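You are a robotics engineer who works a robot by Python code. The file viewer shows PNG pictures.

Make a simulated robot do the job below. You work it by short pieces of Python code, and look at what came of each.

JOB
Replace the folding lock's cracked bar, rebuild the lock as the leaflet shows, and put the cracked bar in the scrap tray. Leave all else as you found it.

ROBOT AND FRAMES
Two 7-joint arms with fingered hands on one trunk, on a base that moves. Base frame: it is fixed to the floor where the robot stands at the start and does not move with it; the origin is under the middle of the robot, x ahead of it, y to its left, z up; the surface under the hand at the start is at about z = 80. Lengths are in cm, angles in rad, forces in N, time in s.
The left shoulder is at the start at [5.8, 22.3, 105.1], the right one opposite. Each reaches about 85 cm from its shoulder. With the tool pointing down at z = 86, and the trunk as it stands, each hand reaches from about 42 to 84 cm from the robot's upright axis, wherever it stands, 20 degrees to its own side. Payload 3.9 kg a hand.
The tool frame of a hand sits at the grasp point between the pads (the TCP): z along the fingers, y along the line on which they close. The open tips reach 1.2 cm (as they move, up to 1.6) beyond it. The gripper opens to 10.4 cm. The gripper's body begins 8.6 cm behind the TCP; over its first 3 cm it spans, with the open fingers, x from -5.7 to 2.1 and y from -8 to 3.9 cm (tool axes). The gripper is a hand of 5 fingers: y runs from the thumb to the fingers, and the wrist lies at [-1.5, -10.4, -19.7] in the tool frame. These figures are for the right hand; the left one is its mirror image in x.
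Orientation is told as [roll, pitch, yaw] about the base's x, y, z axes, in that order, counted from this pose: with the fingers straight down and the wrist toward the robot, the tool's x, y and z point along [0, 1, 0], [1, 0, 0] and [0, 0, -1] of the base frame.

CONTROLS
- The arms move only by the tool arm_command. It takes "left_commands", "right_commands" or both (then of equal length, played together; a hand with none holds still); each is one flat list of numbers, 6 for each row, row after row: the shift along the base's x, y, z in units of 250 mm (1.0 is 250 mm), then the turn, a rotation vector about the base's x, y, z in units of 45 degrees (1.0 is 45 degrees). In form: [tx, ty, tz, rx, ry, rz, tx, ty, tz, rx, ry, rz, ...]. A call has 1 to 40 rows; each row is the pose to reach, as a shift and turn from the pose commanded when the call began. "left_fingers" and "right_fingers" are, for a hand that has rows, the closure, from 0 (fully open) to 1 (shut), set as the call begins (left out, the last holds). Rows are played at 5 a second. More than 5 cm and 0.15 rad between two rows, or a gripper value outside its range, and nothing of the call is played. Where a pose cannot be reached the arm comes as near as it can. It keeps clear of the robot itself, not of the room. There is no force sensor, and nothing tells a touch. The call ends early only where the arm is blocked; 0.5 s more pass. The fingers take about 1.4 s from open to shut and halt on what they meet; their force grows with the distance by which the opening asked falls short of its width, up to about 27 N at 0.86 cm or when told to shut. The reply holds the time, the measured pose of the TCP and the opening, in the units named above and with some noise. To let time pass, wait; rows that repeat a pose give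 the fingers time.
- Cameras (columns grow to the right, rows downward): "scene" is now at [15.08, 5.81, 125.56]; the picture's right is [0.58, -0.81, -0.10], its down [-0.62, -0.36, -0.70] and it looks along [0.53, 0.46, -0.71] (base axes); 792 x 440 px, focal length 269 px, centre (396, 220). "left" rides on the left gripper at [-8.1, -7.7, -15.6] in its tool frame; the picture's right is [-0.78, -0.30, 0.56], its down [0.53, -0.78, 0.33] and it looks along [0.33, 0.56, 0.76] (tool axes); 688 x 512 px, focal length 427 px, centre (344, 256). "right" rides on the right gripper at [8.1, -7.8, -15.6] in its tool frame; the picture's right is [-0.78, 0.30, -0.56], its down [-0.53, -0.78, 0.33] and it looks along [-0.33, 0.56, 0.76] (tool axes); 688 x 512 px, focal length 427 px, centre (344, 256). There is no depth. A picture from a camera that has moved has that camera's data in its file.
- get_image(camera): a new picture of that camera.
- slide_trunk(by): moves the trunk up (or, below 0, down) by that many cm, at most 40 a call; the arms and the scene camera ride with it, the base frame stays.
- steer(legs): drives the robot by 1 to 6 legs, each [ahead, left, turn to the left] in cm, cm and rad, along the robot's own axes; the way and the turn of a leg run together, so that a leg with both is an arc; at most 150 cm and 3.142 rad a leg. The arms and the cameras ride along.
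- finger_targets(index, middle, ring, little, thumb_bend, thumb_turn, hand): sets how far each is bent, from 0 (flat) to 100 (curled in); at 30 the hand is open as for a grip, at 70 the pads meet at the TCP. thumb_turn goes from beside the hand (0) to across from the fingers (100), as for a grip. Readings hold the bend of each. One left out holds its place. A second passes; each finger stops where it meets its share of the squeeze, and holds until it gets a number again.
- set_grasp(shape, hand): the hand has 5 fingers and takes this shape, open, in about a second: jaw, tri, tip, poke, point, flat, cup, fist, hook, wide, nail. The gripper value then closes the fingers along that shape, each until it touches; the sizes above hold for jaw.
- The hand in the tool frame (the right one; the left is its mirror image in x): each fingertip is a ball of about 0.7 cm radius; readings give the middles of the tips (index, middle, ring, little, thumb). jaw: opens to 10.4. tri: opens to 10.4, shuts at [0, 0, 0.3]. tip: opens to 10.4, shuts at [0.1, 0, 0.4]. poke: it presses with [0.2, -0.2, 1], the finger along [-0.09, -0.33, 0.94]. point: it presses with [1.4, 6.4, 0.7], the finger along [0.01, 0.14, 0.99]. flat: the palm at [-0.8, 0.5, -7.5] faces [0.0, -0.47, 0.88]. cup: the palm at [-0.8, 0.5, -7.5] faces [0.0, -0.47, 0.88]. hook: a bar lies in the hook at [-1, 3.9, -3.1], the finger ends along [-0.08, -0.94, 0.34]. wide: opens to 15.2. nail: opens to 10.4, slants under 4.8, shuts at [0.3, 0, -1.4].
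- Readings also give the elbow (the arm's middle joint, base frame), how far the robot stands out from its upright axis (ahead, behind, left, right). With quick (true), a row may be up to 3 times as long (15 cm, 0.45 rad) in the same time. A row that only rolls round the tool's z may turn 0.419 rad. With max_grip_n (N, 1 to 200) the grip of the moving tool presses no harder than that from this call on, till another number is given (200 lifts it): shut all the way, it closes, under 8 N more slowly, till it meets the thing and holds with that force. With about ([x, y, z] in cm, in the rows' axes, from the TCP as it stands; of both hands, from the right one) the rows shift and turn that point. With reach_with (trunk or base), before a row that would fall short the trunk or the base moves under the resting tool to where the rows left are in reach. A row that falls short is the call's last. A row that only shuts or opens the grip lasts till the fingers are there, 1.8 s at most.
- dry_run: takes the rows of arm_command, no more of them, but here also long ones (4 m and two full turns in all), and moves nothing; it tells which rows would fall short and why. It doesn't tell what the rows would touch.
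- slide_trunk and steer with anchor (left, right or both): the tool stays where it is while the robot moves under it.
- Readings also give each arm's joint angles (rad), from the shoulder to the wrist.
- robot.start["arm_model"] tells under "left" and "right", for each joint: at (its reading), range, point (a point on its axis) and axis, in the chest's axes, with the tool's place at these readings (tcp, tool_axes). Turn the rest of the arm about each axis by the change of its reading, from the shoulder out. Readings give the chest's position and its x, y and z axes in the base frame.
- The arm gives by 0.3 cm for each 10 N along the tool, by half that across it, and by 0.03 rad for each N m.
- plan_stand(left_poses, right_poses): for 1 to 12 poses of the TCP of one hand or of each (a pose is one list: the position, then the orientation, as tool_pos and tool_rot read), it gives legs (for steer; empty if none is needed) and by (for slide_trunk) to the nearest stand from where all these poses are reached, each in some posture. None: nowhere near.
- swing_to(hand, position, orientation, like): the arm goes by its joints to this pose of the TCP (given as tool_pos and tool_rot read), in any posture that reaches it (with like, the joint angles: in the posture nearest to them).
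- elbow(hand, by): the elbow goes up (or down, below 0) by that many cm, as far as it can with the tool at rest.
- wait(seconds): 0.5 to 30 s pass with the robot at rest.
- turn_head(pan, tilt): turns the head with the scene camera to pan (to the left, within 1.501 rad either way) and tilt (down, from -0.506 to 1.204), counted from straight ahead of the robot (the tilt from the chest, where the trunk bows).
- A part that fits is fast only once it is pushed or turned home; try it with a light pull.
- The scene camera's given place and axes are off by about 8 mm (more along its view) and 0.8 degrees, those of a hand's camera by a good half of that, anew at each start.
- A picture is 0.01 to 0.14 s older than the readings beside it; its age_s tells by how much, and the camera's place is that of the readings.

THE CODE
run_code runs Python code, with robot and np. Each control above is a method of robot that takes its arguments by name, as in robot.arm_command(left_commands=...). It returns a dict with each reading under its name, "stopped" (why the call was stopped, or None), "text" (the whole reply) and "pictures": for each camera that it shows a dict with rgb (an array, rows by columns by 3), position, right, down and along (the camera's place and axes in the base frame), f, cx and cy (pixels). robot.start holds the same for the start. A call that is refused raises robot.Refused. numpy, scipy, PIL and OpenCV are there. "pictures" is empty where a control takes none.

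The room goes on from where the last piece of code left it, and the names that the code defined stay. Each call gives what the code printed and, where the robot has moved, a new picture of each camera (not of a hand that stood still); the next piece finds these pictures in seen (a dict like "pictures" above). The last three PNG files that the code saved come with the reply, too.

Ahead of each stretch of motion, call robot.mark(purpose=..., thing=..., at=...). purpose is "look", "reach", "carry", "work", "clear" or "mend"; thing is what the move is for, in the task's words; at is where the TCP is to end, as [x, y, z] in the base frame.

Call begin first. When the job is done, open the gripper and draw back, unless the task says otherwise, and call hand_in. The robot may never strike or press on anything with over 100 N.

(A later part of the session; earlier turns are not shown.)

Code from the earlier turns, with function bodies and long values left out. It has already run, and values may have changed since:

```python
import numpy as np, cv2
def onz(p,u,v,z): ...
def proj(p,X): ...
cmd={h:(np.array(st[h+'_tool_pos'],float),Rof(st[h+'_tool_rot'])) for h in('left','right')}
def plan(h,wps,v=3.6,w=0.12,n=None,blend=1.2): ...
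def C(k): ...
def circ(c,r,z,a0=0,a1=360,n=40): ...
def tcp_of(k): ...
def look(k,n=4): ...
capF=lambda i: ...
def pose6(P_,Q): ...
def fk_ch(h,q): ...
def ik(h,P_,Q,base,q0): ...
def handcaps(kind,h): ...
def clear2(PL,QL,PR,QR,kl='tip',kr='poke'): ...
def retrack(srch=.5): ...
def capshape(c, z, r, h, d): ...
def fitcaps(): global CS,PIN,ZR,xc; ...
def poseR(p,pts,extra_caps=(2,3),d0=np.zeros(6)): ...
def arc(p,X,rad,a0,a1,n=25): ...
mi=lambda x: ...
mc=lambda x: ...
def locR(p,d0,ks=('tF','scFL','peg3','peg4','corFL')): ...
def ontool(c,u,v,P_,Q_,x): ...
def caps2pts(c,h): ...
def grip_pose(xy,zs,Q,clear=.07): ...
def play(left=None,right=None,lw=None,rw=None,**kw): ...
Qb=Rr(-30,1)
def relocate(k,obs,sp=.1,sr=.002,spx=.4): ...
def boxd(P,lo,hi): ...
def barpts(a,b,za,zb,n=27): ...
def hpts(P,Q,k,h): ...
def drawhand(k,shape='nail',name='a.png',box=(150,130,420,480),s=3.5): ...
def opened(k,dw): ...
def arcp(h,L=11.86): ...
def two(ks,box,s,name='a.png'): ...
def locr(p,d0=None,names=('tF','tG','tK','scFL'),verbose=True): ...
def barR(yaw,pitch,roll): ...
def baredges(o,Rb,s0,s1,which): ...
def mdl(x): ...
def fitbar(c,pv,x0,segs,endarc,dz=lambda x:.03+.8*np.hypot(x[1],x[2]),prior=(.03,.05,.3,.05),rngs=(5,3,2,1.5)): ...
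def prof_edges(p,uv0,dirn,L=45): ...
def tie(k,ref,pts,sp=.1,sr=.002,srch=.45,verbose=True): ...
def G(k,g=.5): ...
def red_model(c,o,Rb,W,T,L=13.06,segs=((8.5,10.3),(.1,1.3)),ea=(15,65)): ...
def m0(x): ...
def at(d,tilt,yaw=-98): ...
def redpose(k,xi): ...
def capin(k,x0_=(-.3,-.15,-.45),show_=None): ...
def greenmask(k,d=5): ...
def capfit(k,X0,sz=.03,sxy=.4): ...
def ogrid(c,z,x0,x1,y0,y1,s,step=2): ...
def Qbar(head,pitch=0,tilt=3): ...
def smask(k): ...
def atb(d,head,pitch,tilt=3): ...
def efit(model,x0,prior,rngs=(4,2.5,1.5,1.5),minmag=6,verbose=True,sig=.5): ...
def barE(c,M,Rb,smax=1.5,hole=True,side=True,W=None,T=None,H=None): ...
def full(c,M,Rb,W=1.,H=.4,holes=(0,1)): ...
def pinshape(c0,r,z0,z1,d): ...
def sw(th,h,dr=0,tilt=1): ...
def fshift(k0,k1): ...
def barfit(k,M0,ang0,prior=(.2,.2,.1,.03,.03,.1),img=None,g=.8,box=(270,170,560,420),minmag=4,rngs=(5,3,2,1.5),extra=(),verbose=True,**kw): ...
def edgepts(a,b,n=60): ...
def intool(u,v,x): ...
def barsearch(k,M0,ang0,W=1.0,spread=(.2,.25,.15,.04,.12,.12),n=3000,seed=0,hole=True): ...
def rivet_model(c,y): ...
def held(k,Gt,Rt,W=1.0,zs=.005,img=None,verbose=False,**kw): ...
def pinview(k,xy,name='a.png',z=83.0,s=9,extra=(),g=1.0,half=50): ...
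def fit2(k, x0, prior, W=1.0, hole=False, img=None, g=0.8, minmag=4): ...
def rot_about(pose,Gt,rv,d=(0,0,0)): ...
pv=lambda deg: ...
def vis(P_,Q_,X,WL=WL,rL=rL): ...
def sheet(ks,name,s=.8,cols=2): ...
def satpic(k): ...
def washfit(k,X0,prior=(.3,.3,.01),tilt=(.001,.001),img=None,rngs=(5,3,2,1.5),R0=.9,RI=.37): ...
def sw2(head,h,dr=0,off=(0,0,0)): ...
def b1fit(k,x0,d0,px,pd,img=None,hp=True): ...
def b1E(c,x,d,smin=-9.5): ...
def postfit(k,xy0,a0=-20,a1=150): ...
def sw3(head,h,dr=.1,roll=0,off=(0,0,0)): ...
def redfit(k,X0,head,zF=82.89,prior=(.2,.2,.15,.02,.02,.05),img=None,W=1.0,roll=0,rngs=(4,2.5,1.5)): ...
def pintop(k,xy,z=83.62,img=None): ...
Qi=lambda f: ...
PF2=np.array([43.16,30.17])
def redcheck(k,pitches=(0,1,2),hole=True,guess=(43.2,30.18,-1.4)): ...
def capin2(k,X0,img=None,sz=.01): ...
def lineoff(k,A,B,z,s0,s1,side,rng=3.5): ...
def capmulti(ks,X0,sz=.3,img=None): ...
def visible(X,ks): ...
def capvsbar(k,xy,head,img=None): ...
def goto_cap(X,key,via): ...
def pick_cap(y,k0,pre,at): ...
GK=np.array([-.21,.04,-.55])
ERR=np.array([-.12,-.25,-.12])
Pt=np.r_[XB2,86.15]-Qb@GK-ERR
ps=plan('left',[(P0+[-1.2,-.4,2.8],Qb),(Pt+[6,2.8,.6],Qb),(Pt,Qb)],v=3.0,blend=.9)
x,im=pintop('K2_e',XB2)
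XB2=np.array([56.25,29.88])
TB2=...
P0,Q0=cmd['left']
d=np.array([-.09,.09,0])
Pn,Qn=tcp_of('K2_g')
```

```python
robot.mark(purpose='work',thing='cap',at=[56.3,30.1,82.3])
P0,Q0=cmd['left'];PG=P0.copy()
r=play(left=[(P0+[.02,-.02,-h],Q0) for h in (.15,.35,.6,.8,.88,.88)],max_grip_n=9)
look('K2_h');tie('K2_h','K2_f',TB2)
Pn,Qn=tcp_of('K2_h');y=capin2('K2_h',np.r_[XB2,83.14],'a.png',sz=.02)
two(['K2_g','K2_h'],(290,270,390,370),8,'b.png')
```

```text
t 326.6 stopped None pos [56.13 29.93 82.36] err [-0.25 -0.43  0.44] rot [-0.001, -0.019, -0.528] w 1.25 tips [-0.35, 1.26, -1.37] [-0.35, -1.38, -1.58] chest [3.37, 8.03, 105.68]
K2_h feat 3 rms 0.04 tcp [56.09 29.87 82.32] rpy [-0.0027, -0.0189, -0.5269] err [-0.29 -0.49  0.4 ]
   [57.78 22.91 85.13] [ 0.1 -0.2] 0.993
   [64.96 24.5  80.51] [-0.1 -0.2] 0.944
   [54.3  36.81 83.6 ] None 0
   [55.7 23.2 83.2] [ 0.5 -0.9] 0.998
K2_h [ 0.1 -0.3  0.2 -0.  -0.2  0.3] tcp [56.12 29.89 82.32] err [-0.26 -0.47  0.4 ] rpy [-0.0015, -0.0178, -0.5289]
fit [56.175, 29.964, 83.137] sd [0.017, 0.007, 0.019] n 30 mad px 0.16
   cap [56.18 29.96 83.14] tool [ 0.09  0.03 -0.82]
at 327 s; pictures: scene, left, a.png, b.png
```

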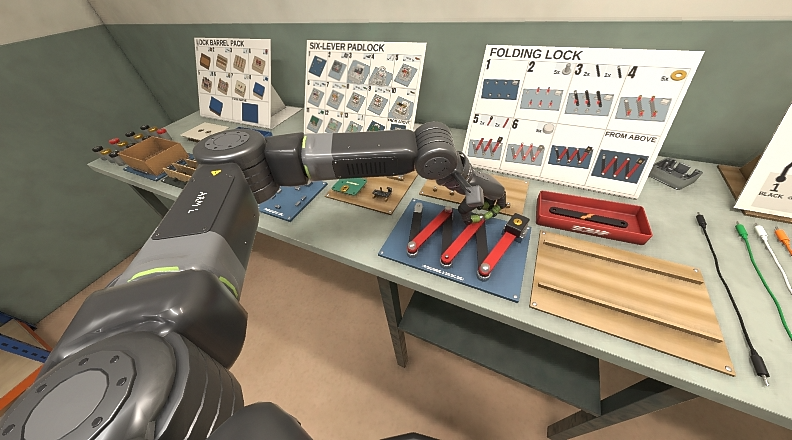

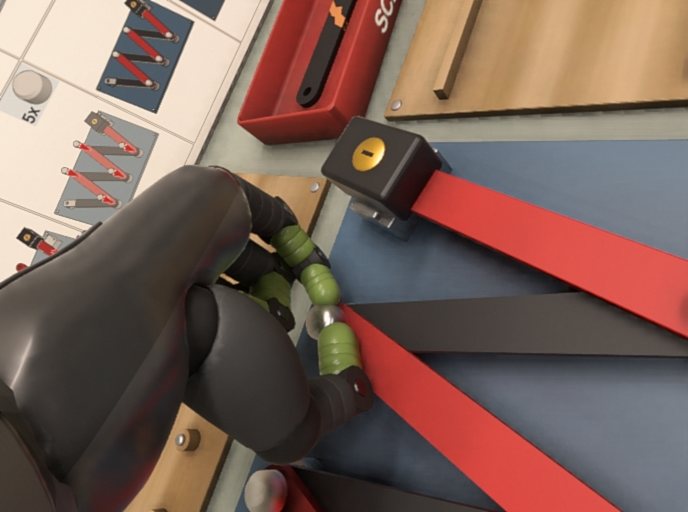

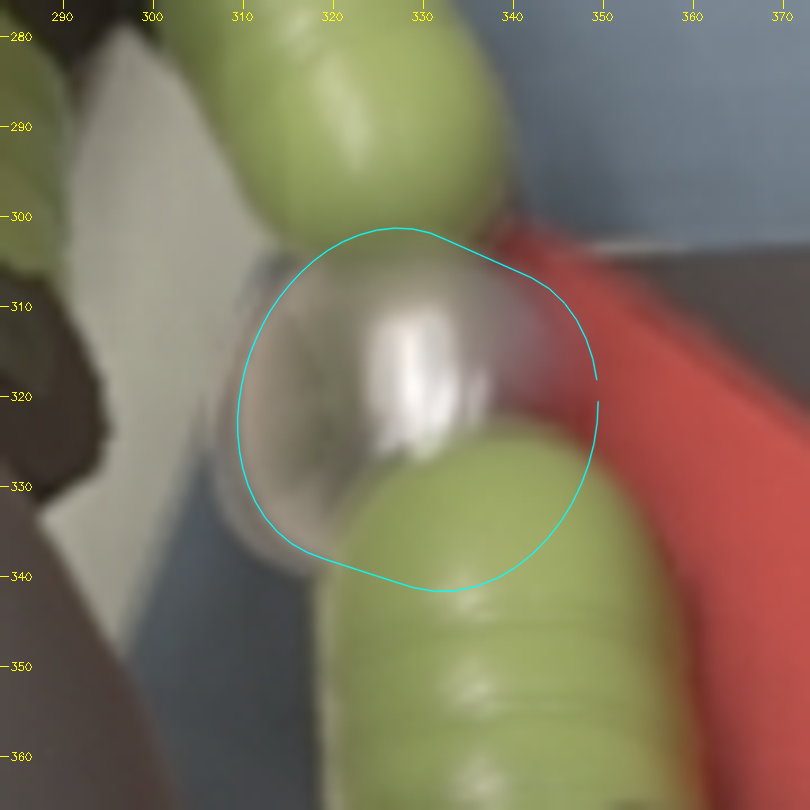

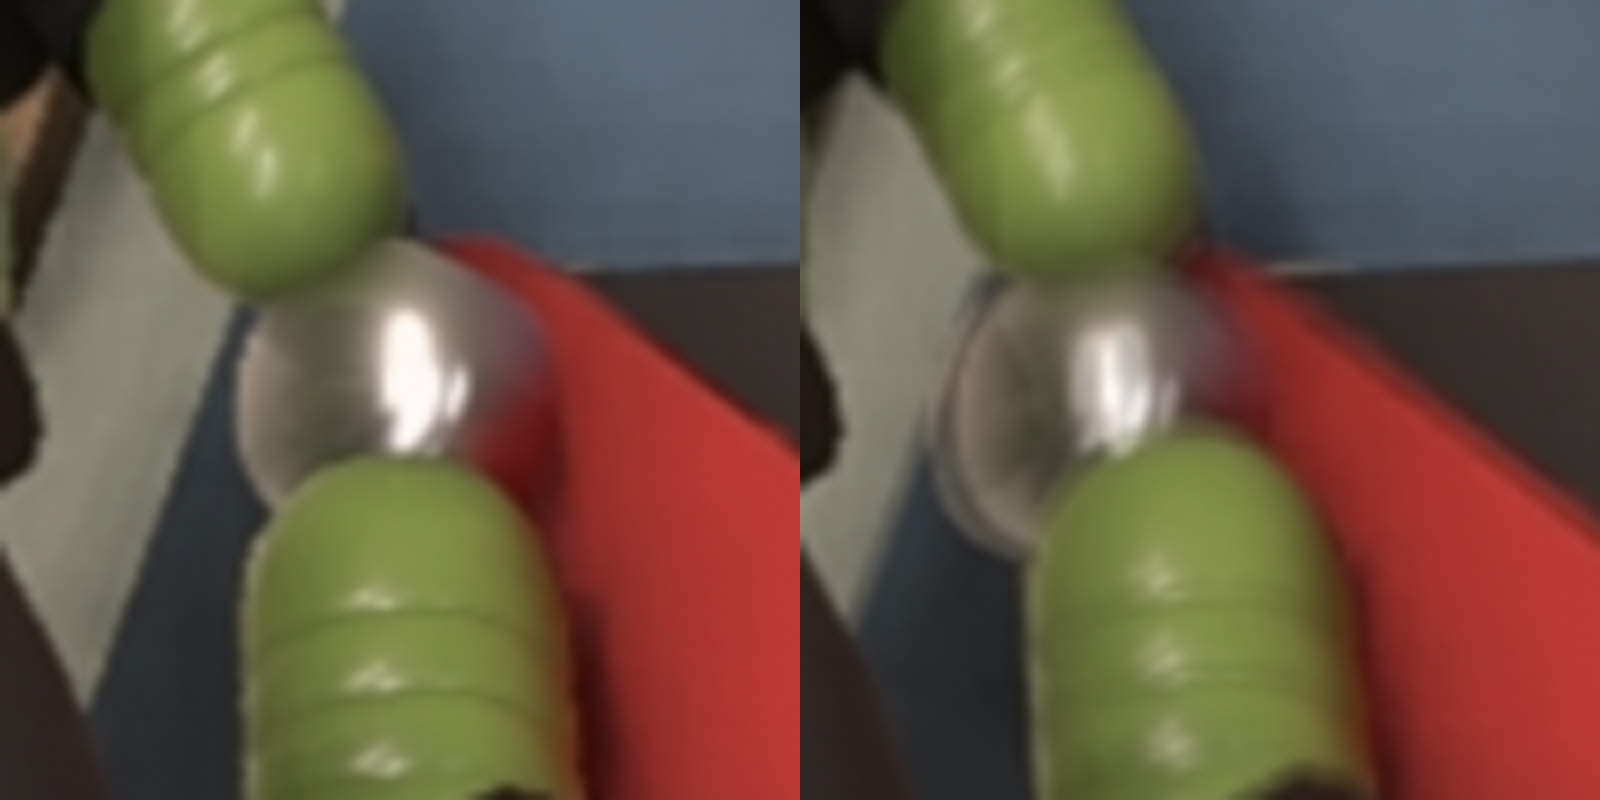

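```python
look('K2_h2');tie('K2_h2','K2_f',TB2)
y=capin2('K2_h2',np.r_[XB2,83.14],'a.png',sz=.02)
two(['K2_h','K2_h2'],(280,270,380,370),8,'b.png')
p=robot.get_image(camera='left');print({k:v for k,v in p.items() if k.startswith('left')})
```

```text
K2_h2 feat 3 rms 0.05 tcp [56.09 29.83 82.26] rpy [-0.0025, -0.0179, -0.5268] err [-0.29 -0.53  0.35]
   [57.78 22.91 85.13] [ 0.  -0.2] 0.997
   [64.96 24.5  80.51] [-0.2 -0.3] 0.978
   [54.3  36.81 83.6 ] None 0
   [55.7 23.2 83.2] [ 0.4 -0.9] 0.999
K2_h2 [ 0.1 -0.3  0.2  0.  -0.2  0.3] tcp [56.1  29.86 82.27] err [-0.28 -0.5   0.35] rpy [-0.0018, -0.0169, -0.5283]
fit [56.293, 30.027, 83.148] sd [0.022, 0.007, 0.023] n 30 mad px 0.26
   cap [56.29 30.03 83.15] tool [ 0.24  0.1  -0.88]
{}
at 327 s; pictures: a.png, b.png
```

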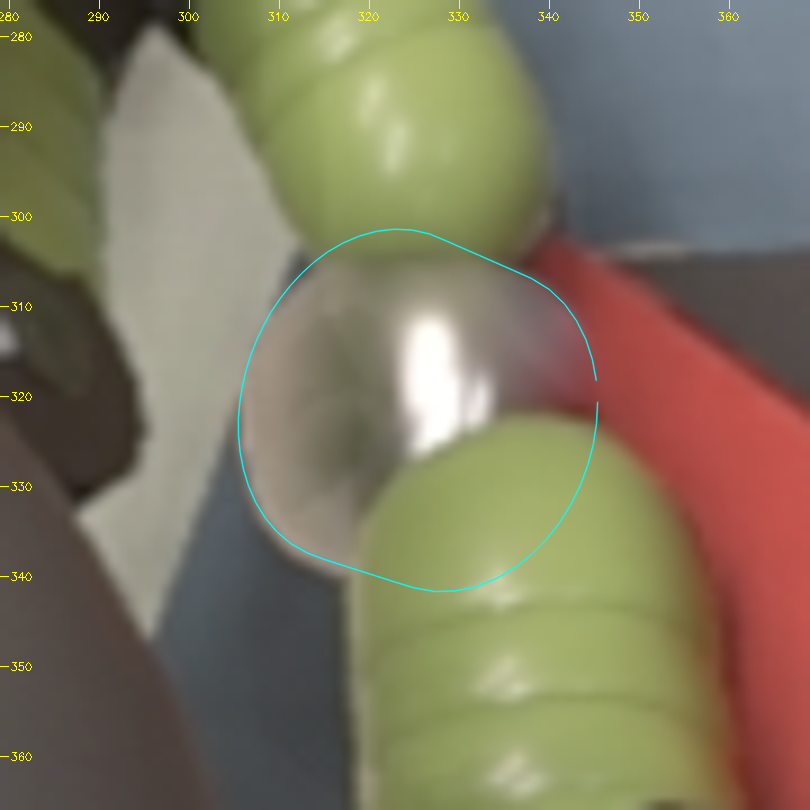

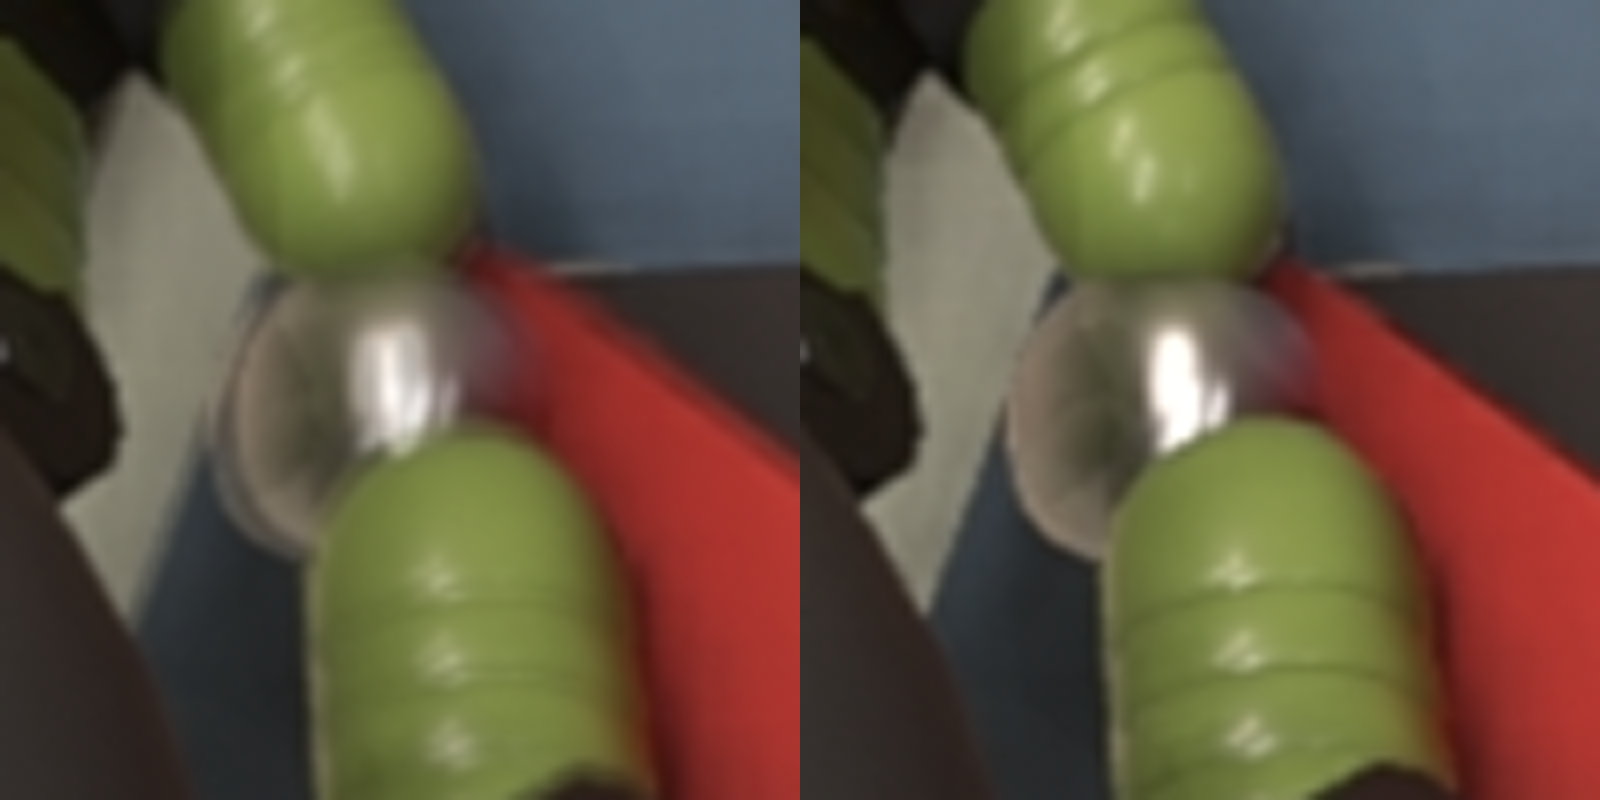

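```python
robot.mark(purpose='mend',thing='cap',at=[56.4,30.1,82.6])
P0,Q0=cmd['left'];P1=np.array([56.50,30.40,82.68])
r=play(left=[(P0+(P1-P0)*np.array([g,g,f]),Q0) for g,f in ((0,.4),(0,.8),(.5,1),(1,1),(1,1))],lw=2.4)
look('K2_i');tie('K2_i','K2_f',TB2)
y=capin2('K2_i',np.r_[XB2,83.14],'a.png',sz=.02)
```

```text
t 328.4 stopped None pos [56.39 30.24 82.4 ] err [-0.11 -0.16 -0.28] rot [0.001, -0.013, -0.523] w 2.59 tips [-0.2, 2.01, -1.32] [-0.11, -2.17, -1.52] chest [3.41, 8.06, 105.61]
K2_i feat 3 rms 0.07 tcp [56.33 30.15 82.47] rpy [-0.0005, -0.0128, -0.5243] err [-0.17 -0.25 -0.21]
   [57.78 22.91 85.13] [ 0.1 -0.2] 0.998
   [64.96 24.5  80.51] [-0.3 -0.1] 0.984
   [54.3  36.81 83.6 ] None 0
   [55.7 23.2 83.2] [ 0.5 -0.9] 0.999
K2_i [ 0.  -0.3  0.1 -0.1 -0.1  0.4] tcp [56.37 30.16 82.44] err [-0.13 -0.24 -0.24] rpy [-0.0003, -0.0122, -0.5261]
fit [56.171, 29.958, 83.205] sd [0.03, 0.008, 0.039] n 58 mad px 0.16
   cap [56.17 29.96 83.2 ] tool [-0.28 -0.06 -0.77]
at 329 s; pictures: scene, left, a.png
```

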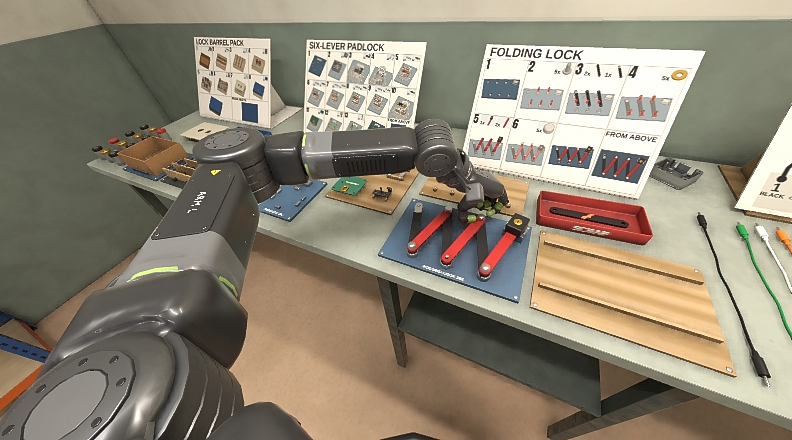

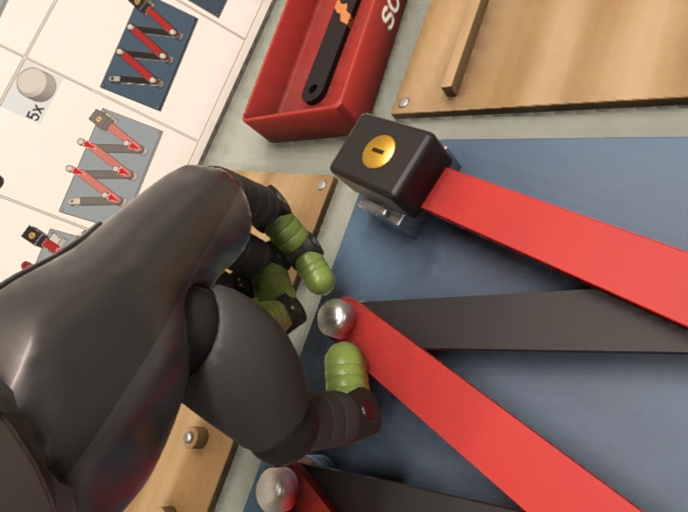

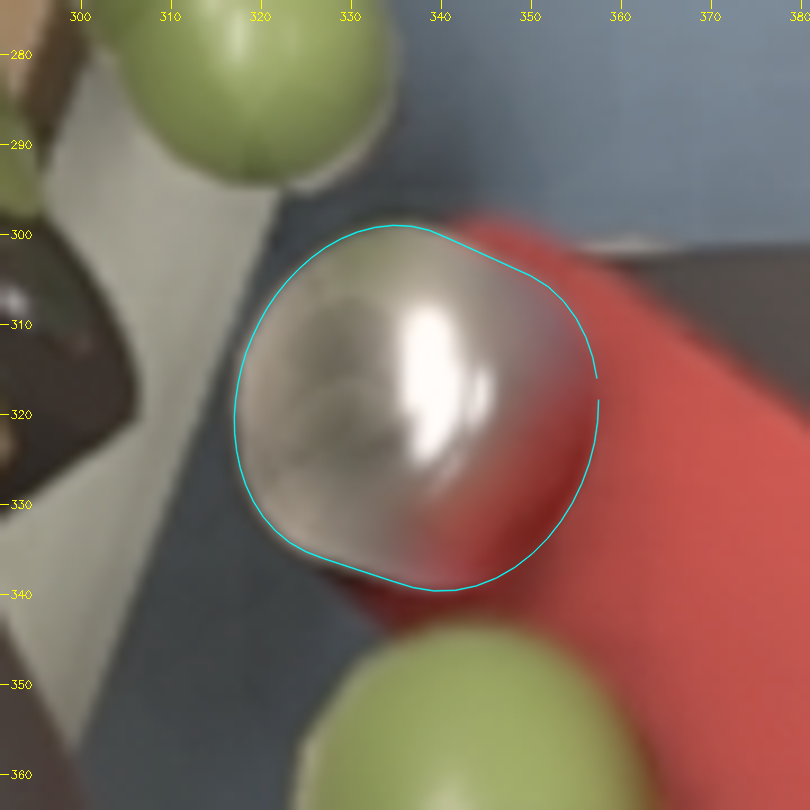

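```python
robot.mark(purpose='work',thing='cap',at=[56.4,30.15,82.9])
P0,Q0=cmd['left'];P1=P0+[0,0,.03]
r=play(left=[(P1,Q0)]*5,lw=0,max_grip_n=9)
look('K2_j');tie('K2_j','K2_f',TB2,verbose=False);y=capin2('K2_j',np.r_[XB2,83.14],sz=.02)
r=play(left=[(P1+[0,0,h],Q0) for h in (.15,.35,.5)])
look('K2_k');tie('K2_k','K2_f',TB2,verbose=False);Pn,Qn=tcp_of('K2_k');y=capin2('K2_k',np.r_[XB2,83.55],sz=.1)
for k in ('K2_i','K2_j','K2_k'):
    print(k,[np.round(lineoff(k,XB2,PF2,83.14,1.5,4,s,5),2) for s in (1.0,-1.0)],np.round(lineoff(k,XB2,[45.05,23.18],82.51,3,6,1.0,5),2))
two(['K2_j','K2_k'],(290,260,450,420),5,'b.png')
```

```text
t 331.0 stopped None pos [56.44 30.22 82.57] err [-0.06 -0.18 -0.14] rot [-0.003, -0.012, -0.525] w 0.95 tips [-0.47, 1.11, -1.29] [-0.15, -1.41, -1.6] chest [3.4, 8.05, 105.61]
K2_j feat 3 rms 0.06 tcp [56.33 30.04 82.59] rpy [-0.002, -0.0132, -0.5252] err [-0.17 -0.36 -0.12]
K2_j [ 0.1 -0.3  0.1 -0.1 -0.2  0.4] tcp [56.38 30.05 82.55] err [-0.12 -0.35 -0.16] rpy [-0.0014, -0.0124, -0.5272]
fit [56.17, 29.874, 83.147] sd [0.017, 0.006, 0.021] n 34 mad px 0.15
   cap [56.17 29.87 83.15] tool [-0.26 -0.08 -0.6 ]
t 332.1 stopped None pos [56.34 30.19 83.04] err [-0.16 -0.21 -0.17] rot [-0.003, -0.012, -0.525] w 0.86 tips [-0.47, 1.11, -1.29] [-0.15, -1.41, -1.6] chest [3.43, 8.05, 105.61]
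K2_k feat 3 rms 0.09 tcp [56.3  30.07 83.  ] rpy [-0.0019, -0.0129, -0.5254] err [-0.2  -0.33 -0.21]
K2_k [ 0.3 -0.3  0.  -0.1 -0.3  0.5] tcp [56.32 30.09 83.  ] err [-0.18 -0.31 -0.21] rpy [-0.0013, -0.0118, -0.5275]
fit [56.074, 29.917, 83.566] sd [0.035, 0.009, 0.047] n 34 mad px 0.14
   cap [56.07 29.92 83.57] tool [-0.28 -0.11 -0.57]
K2_i [array([-1.55, -2.95, 25.26]), array([-2.44, -6.25, 24.89])] [-1.09  7.2  24.3 ]
K2_j [array([ 0.27, -3.05, 25.13]), array([-0.71, -6.3 , 24.77])] [-0.86  7.01 24.24]
K2_k [array([-1.08, -2.84, 24.59]), array([-3.05, -5.93, 24.25])] [-0.14  6.76 23.75]
at 332 s; pictures: scene, left, b.png
```

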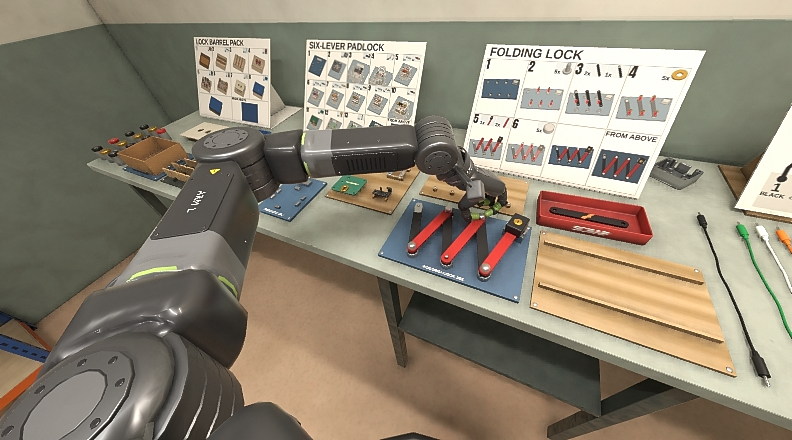

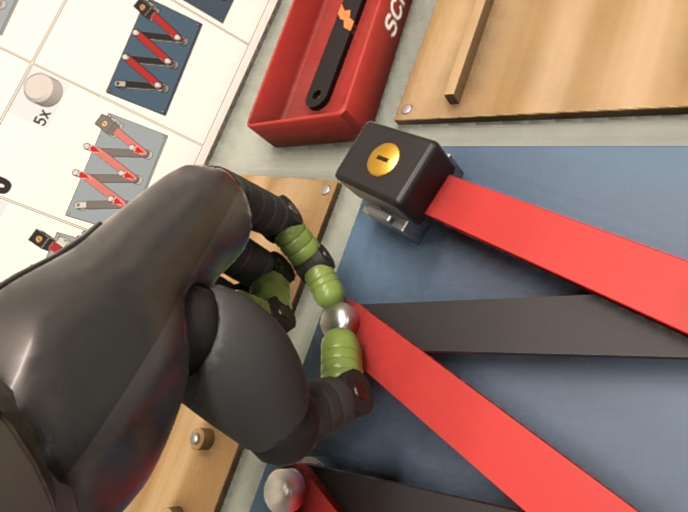

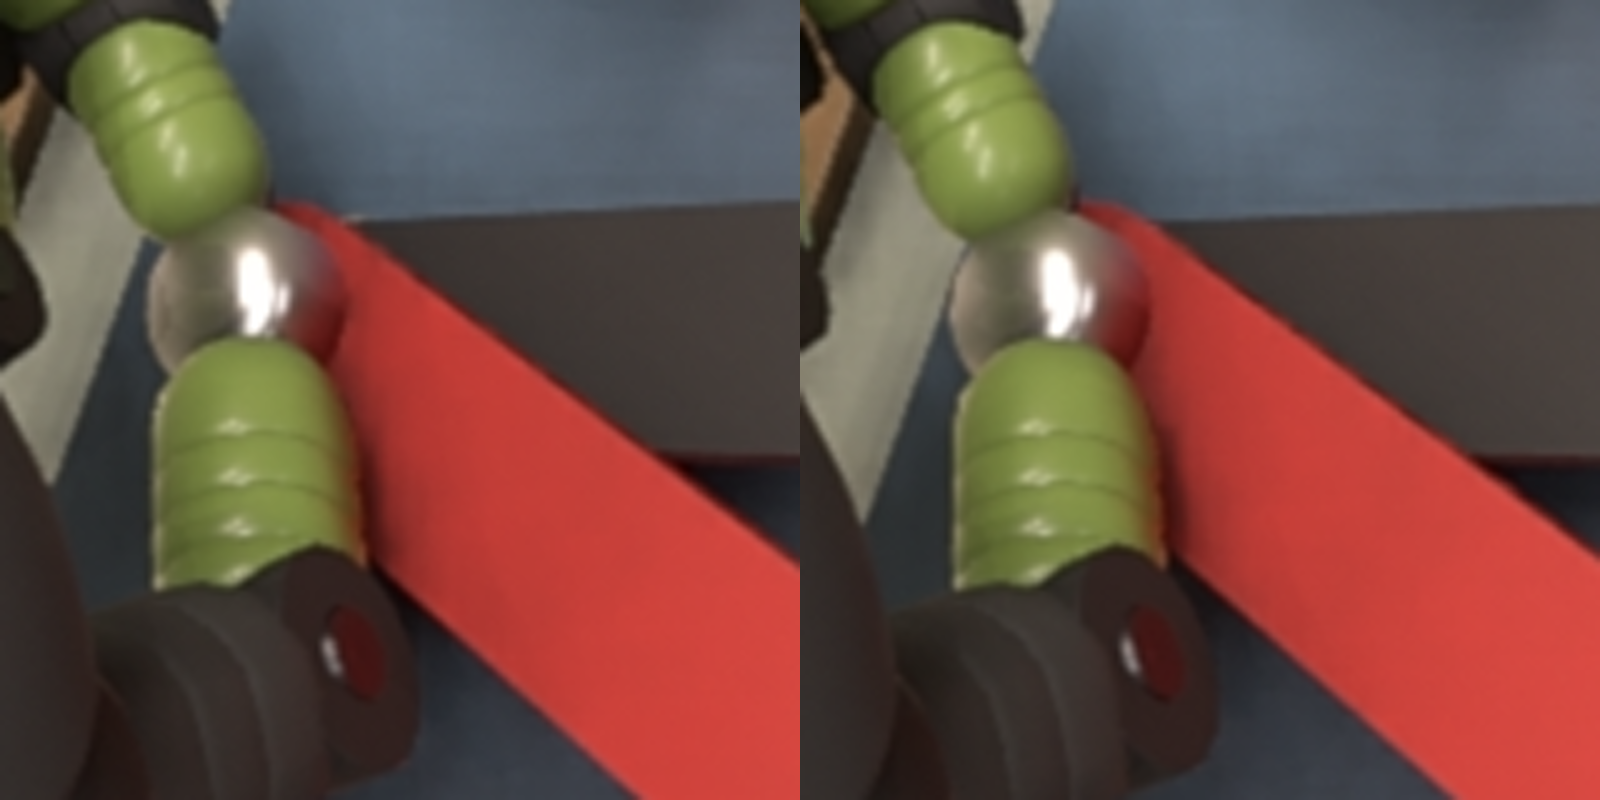

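```python
P0,Q0=cmd['left']
r=play(left=[(P0+[.05,0,-h],Q0) for h in (.2,.4,.47)])
robot.mark(purpose='clear',thing='cap',at=[56.4,30.1,84.4])
P0,Q0=cmd['left']
r=play(left=[(P0,Q0)]*2,lw=2.7,max_grip_n=6)
look('K2_l');tie('K2_l','K2_f',TB2,verbose=False);y=capin2('K2_l',np.r_[XB2,83.14],sz=.1)
for k in ('K2_l',):
    print(k,[np.round(lineoff(k,XB2,PF2,83.14,1.5,4,s,5),2) for s in (1.0,-1.0)],np.round(lineoff(k,XB2,[45.05,23.18],82.51,3,6,1.0,5),2))
assert abs(y[2]-83.15)<.15 and r['left_grip_width']>2.0
y=goto_cap(np.array([70.36,32.07,80.5]),'K3_a',[(60,31,85.6),(66,32,85.2)])
```

```text
t 332.8 stopped None pos [56.34 30.25 82.68] err [-0.21 -0.15 -0.06] rot [0.002, -0.011, -0.525] w 0.86 tips [-0.47, 1.11, -1.29] [-0.15, -1.41, -1.6] chest [3.45, 8.11, 105.77]
t 334.6 stopped None pos [56.31 30.27 82.64] err [-0.24 -0.13 -0.1 ] rot [0.0, -0.012, -0.527] w 2.69 tips [-0.25, 2.14, -1.42] [-0.22, -2.2, -1.48] chest [3.45, 8.11, 105.77]
K2_l feat 3 rms 0.08 tcp [56.29 30.08 82.6 ] rpy [-0.0023, -0.0126, -0.5257] err [-0.26 -0.32 -0.14]
K2_l [ 0.2 -0.3  0.1 -0.1 -0.2  0.3] tcp [56.32 30.1  82.6 ] err [-0.23 -0.3  -0.14] rpy [-0.0009, -0.0113, -0.5281]
fit [56.064, 29.909, 83.295] sd [0.03, 0.008, 0.039] n 58 mad px 0.13
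   cap [56.06 29.91 83.3 ] tool [-0.29 -0.12 -0.7 ]
K2_l [array([-0.15, -2.96, 25.02]), array([-1.29, -6.19, 24.67])] [-1.25  7.04 24.11]
8 [[56.56 30.4  83.38]
 [57.34 30.54 84.74]
 [60.38 31.06 85.53]
 [63.57 31.59 85.36]
 [66.69 32.11 84.86]
 [69.5  32.56 83.41]
 [70.4  32.62 81.8 ]
 [70.62 32.62 81.19]]
t 336.7 stopped None pos [70.28 32.62 80.94] err [-0.34 -0.   -0.25] rot [0.0, -0.012, -0.527] w 2.69 tips [-0.25, 2.14, -1.42] [-0.22, -2.2, -1.48] chest [3.46, 7.95, 105.65]
K3_a feat 1 rms 0.05 tcp [70.3  32.35 81.04] rpy [-0.0004, -0.0121, -0.5254] err [-0.32 -0.28 -0.15]
fit [70.381, 32.132, 80.501] sd [0.008, 0.004, 0.01] n 57 mad px 0.16
   cap [70.38 32.13 80.5 ] tool [-0.15  0.17  0.54]
at 337 s; pictures: scene, left, a.png
```

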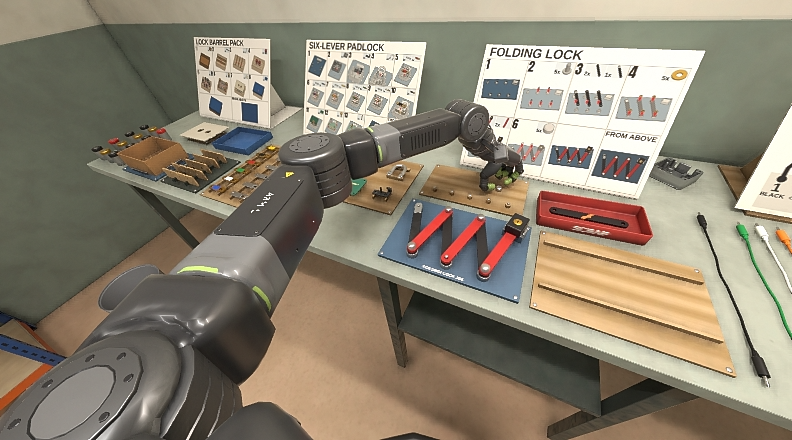

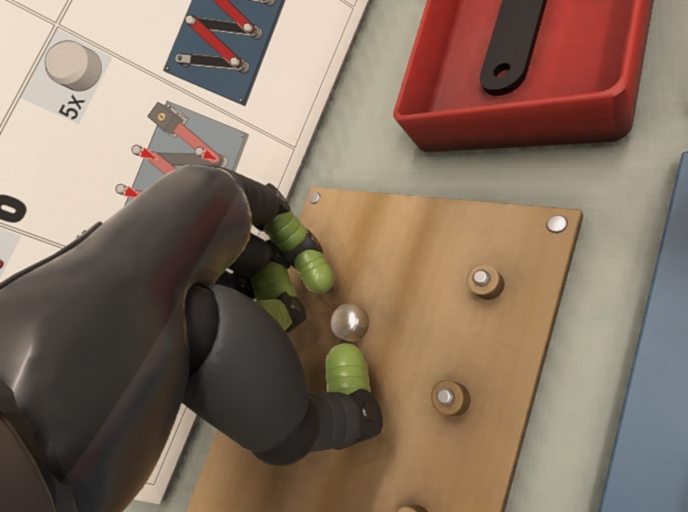

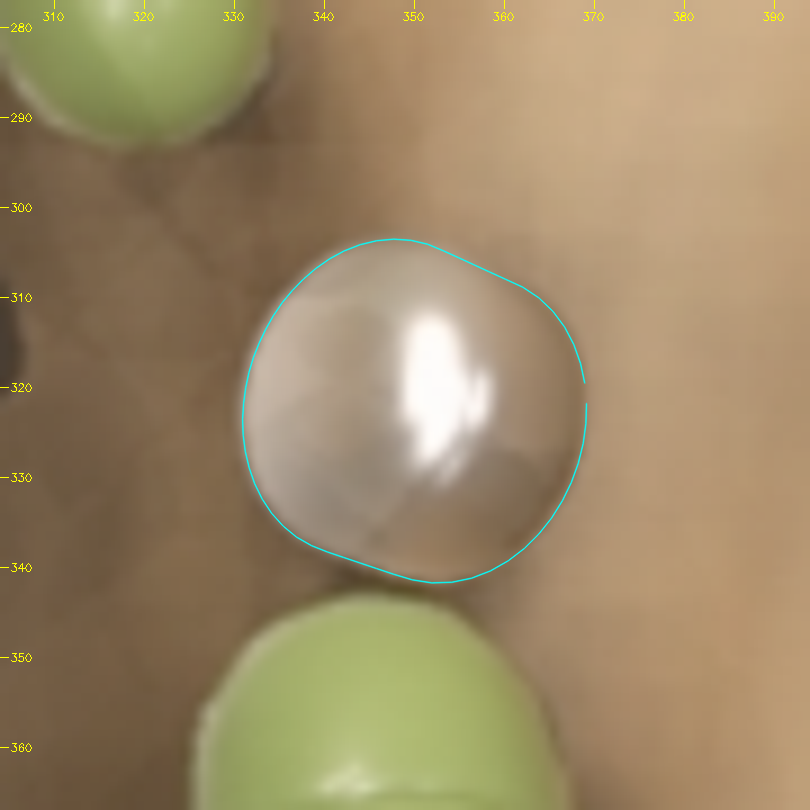

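```python
GK=pick_cap(y,'K3_a','K3',[43.3,30.4,82.7]);print(GK)
```

```text
t 337.8 stopped None pos [70.61 32.37 79.97] err [-0.26 -0.17 -0.16] rot [0.002, -0.012, -0.527] w 2.69 tips [-0.25, 2.14, -1.42] [-0.22, -2.2, -1.48] chest [3.46, 7.95, 105.65]
K3_b feat 1 rms 0.04 tcp [70.68 32.19 80.05] rpy [-0.001, -0.0124, -0.5251] err [-0.19 -0.35 -0.08]
fit [70.361, 32.109, 80.5] sd [0.009, 0.004, 0.01] n 55 mad px 0.18
   cap [70.36 32.11 80.5 ] tool [-0.23 -0.23 -0.45]
t 339.4 stopped None pos [70.72 32.57 79.89] err [-0.05  0.   -0.19] rot [0.002, -0.012, -0.527] w 1.13 tips [-0.32, 1.05, -1.26] [-0.17, -1.51, -1.57] chest [3.45, 7.95, 105.65]
K3_c feat 1 rms 0.05 tcp [70.64 32.25 79.89] rpy [0.0005, -0.0125, -0.5254] err [-0.13 -0.32 -0.18]
fit [70.401, 31.968, 80.501] sd [0.009, 0.005, 0.01] n 34 mad px 0.07
   cap [70.4  31.97 80.5 ] tool [-0.36 -0.06 -0.61]
t 340.6 stopped None pos [70.57 32.45 81.13] err [-0.2  -0.12 -0.35] rot [0.002, -0.012, -0.527] w 1.0 tips [-0.32, 1.05, -1.26] [-0.32, -1.51, -1.51] chest [3.46, 7.95, 105.65]
K3_d feat 1 rms 0.05 tcp [70.55 32.21 81.2 ] rpy [0.0004, -0.0122, -0.5249] err [-0.22 -0.36 -0.28]
fit [70.216, 31.898, 81.804] sd [0.02, 0.007, 0.026] n 32 mad px 0.1
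   cap [70.22 31.9  81.8 ] tool [-0.44 -0.13 -0.61]
[-0.44 -0.13 -0.61]
at 341 s; pictures: scene, left, a.png, b.png
```

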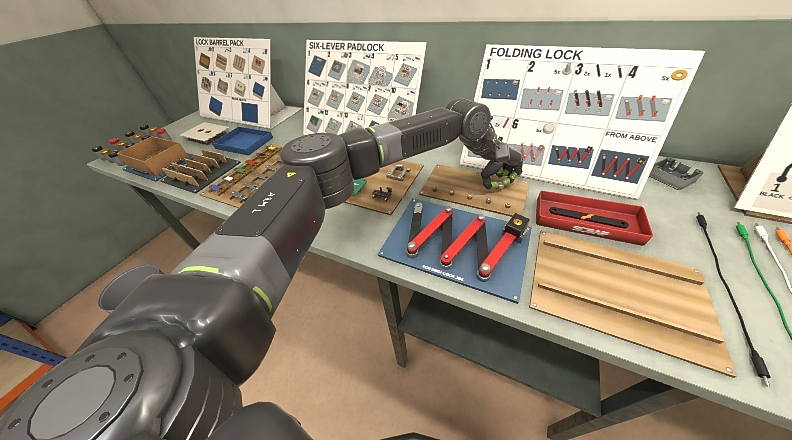

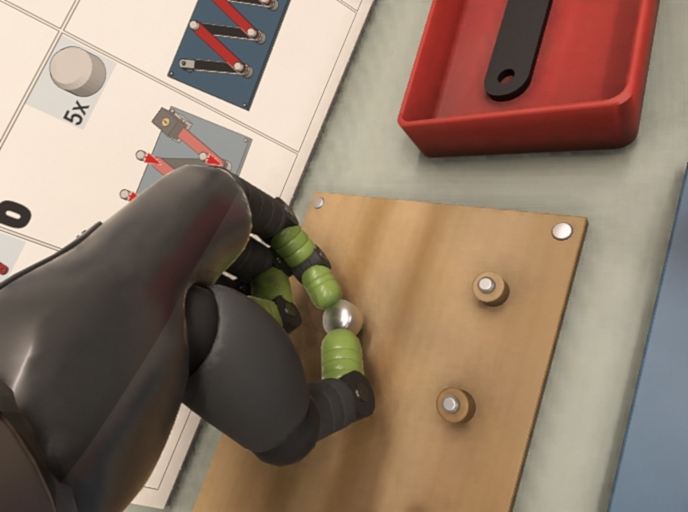

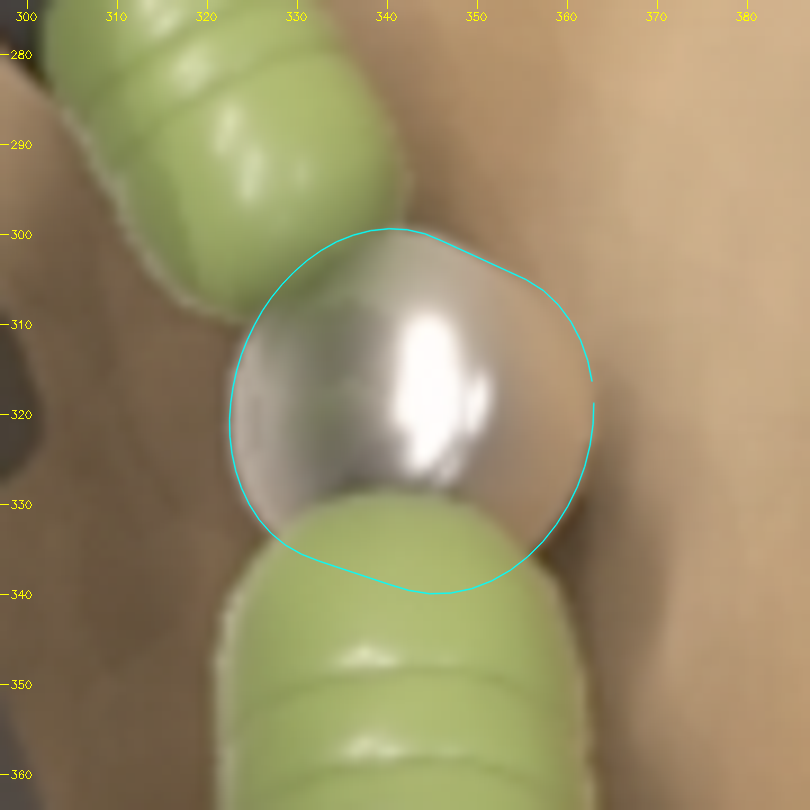

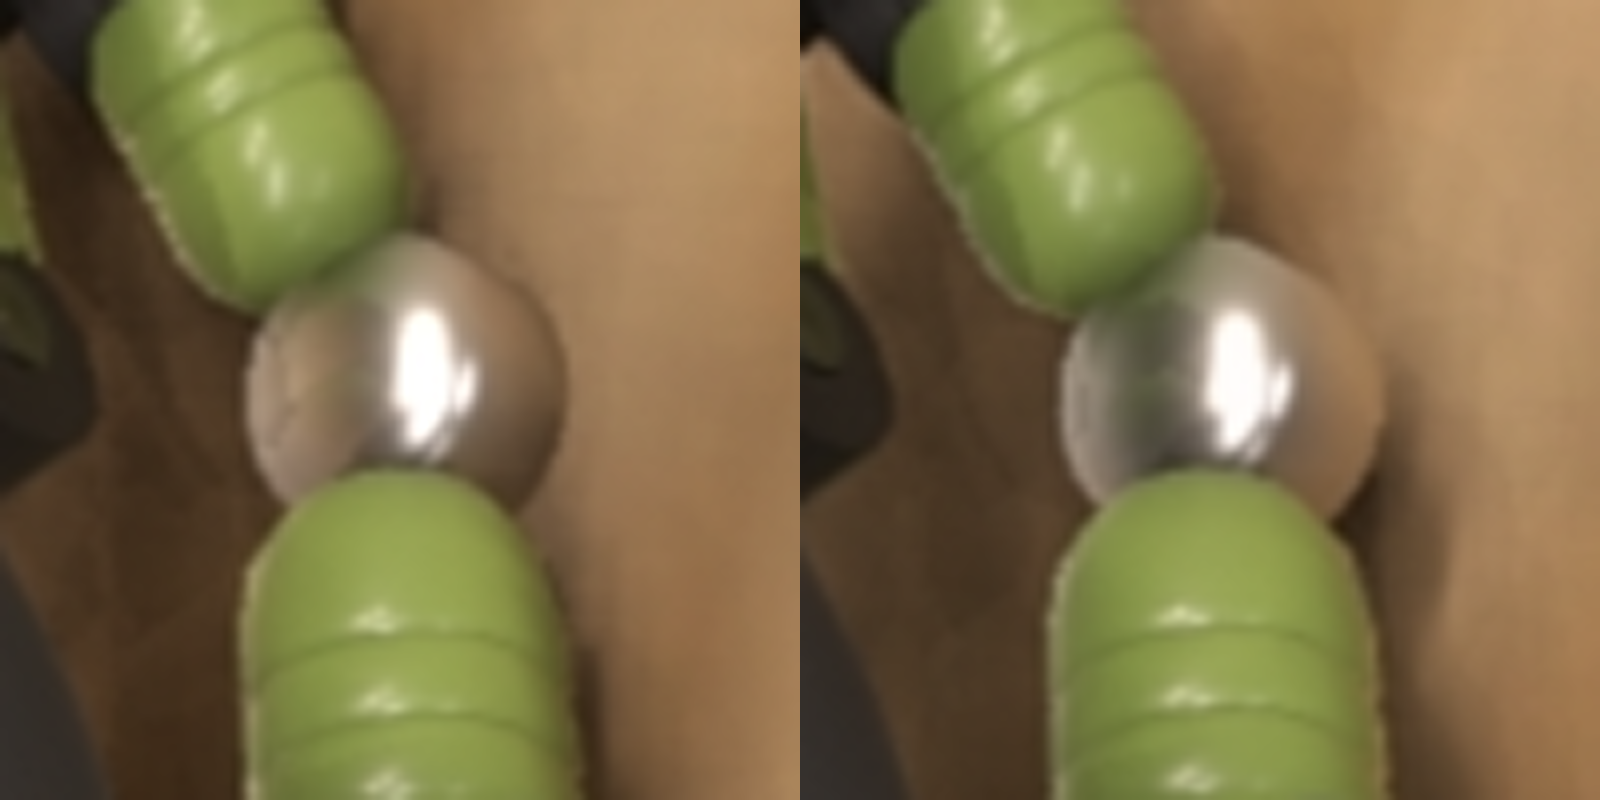

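```python
import time
time.sleep(1.0)
look('K3_d2');Pn,Qn=tcp_of('K3_d2');y=capin2('K3_d2',Pn+Qn@GK,sz=.005);print(proj(C('K3_d2'),y));
y0=capin2('K3_d',tcp_of('K3_d')[0]+tcp_of('K3_d')[1]@GK,sz=.005);print(proj(C('K3_d'),y0))
two(['K3_d','K3_d2'],(290,270,390,370),8,'b.png')
for k in ('K1_c','K1_d','K1_e','K1_f'):
    Pn,Qn=tcp_of(k);print(k);capin2(k,Pn+Qn@np.array([-.36,-.1,-.58]),sz=.005)
```

```text
K3_d2 feat 1 rms 0.05 tcp [70.55 32.21 81.2 ] rpy [0.0004, -0.0122, -0.5249] err [-0.22 -0.36 -0.28]
fit [70.217, 31.897, 81.804] sd [0.006, 0.005, 0.005] n 32 mad px 0.09
   cap [70.22 31.9  81.8 ] tool [-0.44 -0.13 -0.61]
[347.37 321.57]
fit [70.216, 31.898, 81.804] sd [0.006, 0.005, 0.005] n 32 mad px 0.1
   cap [70.22 31.9  81.8 ] tool [-0.44 -0.13 -0.61]
[347.36 321.59]
K1_c
fit [67.933, 39.857, 80.504] sd [0.006, 0.005, 0.005] n 34 mad px 0.08
   cap [67.93 39.86 80.5 ] tool [-0.36 -0.   -0.58]
K1_d
fit [67.892, 40.108, 81.808] sd [0.006, 0.005, 0.005] n 30 mad px 0.1
   cap [67.89 40.11 81.81] tool [-0.4  -0.02 -0.58]
K1_e
fit [54.283, 36.849, 86.18] sd [0.007, 0.004, 0.005] n 33 mad px 0.11
   cap [54.28 36.85 86.18] tool [-0.36 -0.1  -0.58]
K1_f
fit [54.185, 36.901, 83.909] sd [0.007, 0.004, 0.005] n 27 mad px 0.12
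   cap [54.19 36.9  83.91] tool [-0.38 -0.11 -0.58]
at 341 s; pictures: b.png
```

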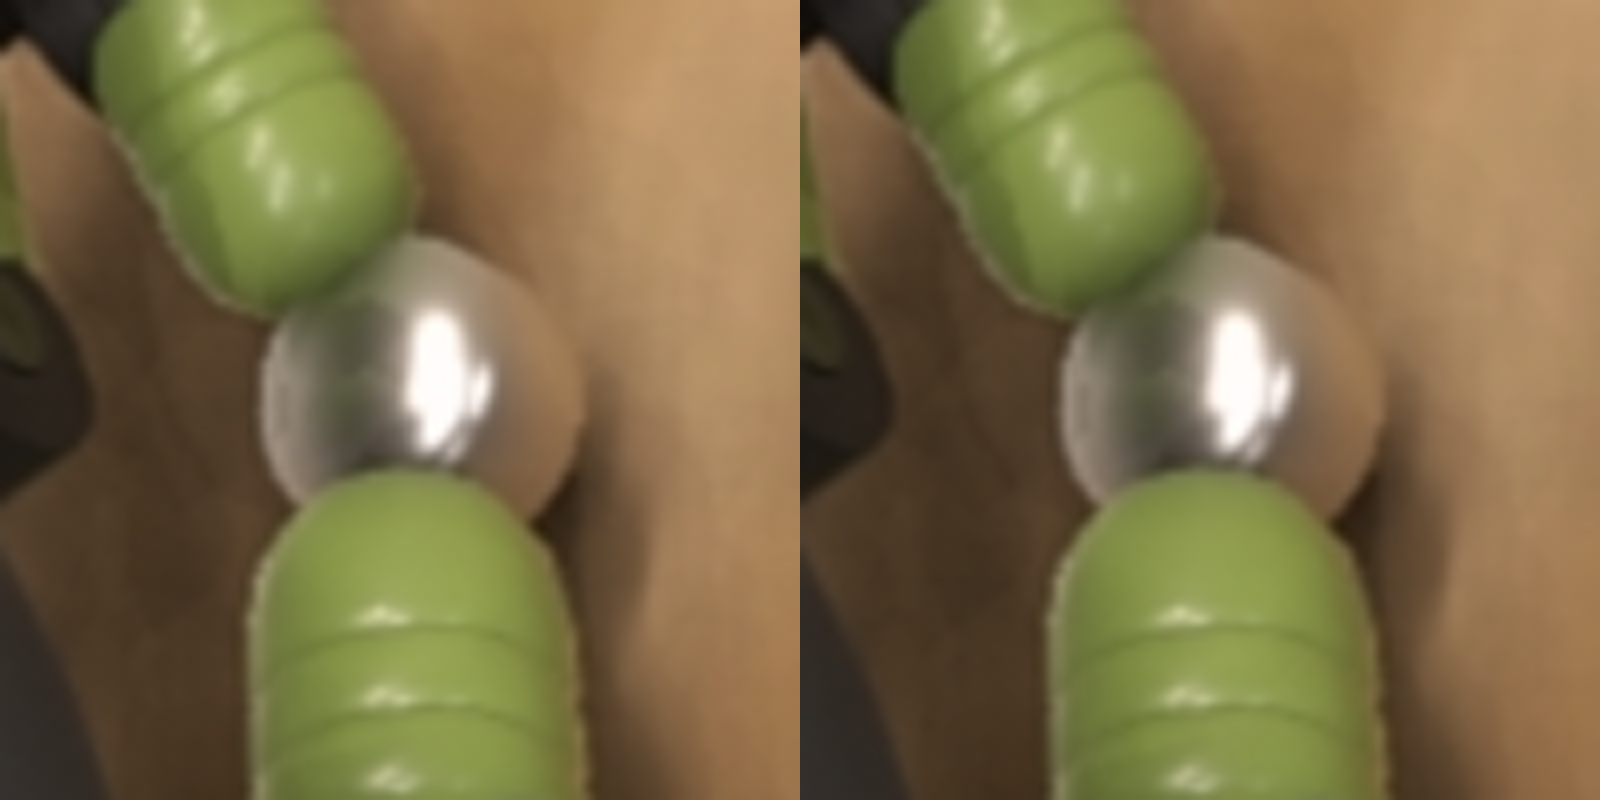

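```python
GK=np.array([-.43,-.11,-.59])
Pt=np.r_[PF2[:2],86.15]-Qb@GK-ERR
P0,Q0=cmd['left']
ps=plan('left',[(P0+[-1.5,-.1,3.0],Qb),(np.array([61,31.8,86.4]),Qb),(Pt+[5,.3,.7],Qb),(Pt,Qb)],v=3.2,blend=.9);print(np.array([p for p,_ in ps]))
r=play(left=ps);look('K3_e')
Pn,Qn=tcp_of('K3_e');y=capin2('K3_e',Pn+Qn@GK,sz=.005)
pinview('K3_e',PF2[:2],'a.png')
x,im=pintop('K3_e',PF2[:2]);print(x)
```

```text
[[70.5  32.55 82.02]
 [69.64 32.49 83.62]
 [67.19 32.3  84.96]
 [64.22 32.06 85.65]
 [61.24 31.82 86.29]
 [58.2  31.63 86.4 ]
 [55.15 31.44 86.39]
 [52.1  31.25 86.39]
 [49.05 31.06 86.36]
 [46.02 30.88 86.02]
 [44.2  30.77 85.77]
 [43.6  30.73 85.68]]
t 343.6 stopped None pos [43.52 30.6  85.64] err [-0.08 -0.13 -0.04] rot [-0.001, -0.013, -0.523] w 0.89 tips [-0.32, 1.05, -1.26] [-0.27, -1.49, -1.37] chest [3.28, 8.06, 105.79]
K3_e feat 6 rms 0.05 tcp [43.42 30.59 85.67] rpy [-0.0019, -0.0134, -0.5244] err [-0.18 -0.14 -0.02]
fit [43.036, 30.255, 86.256] sd [0.007, 0.004, 0.005] n 35 mad px 0.13
   cap [43.04 30.26 86.26] tool [-0.48 -0.16 -0.59]
[43.23 30.19]
at 344 s; pictures: scene, left, a.png, tmp.png
```

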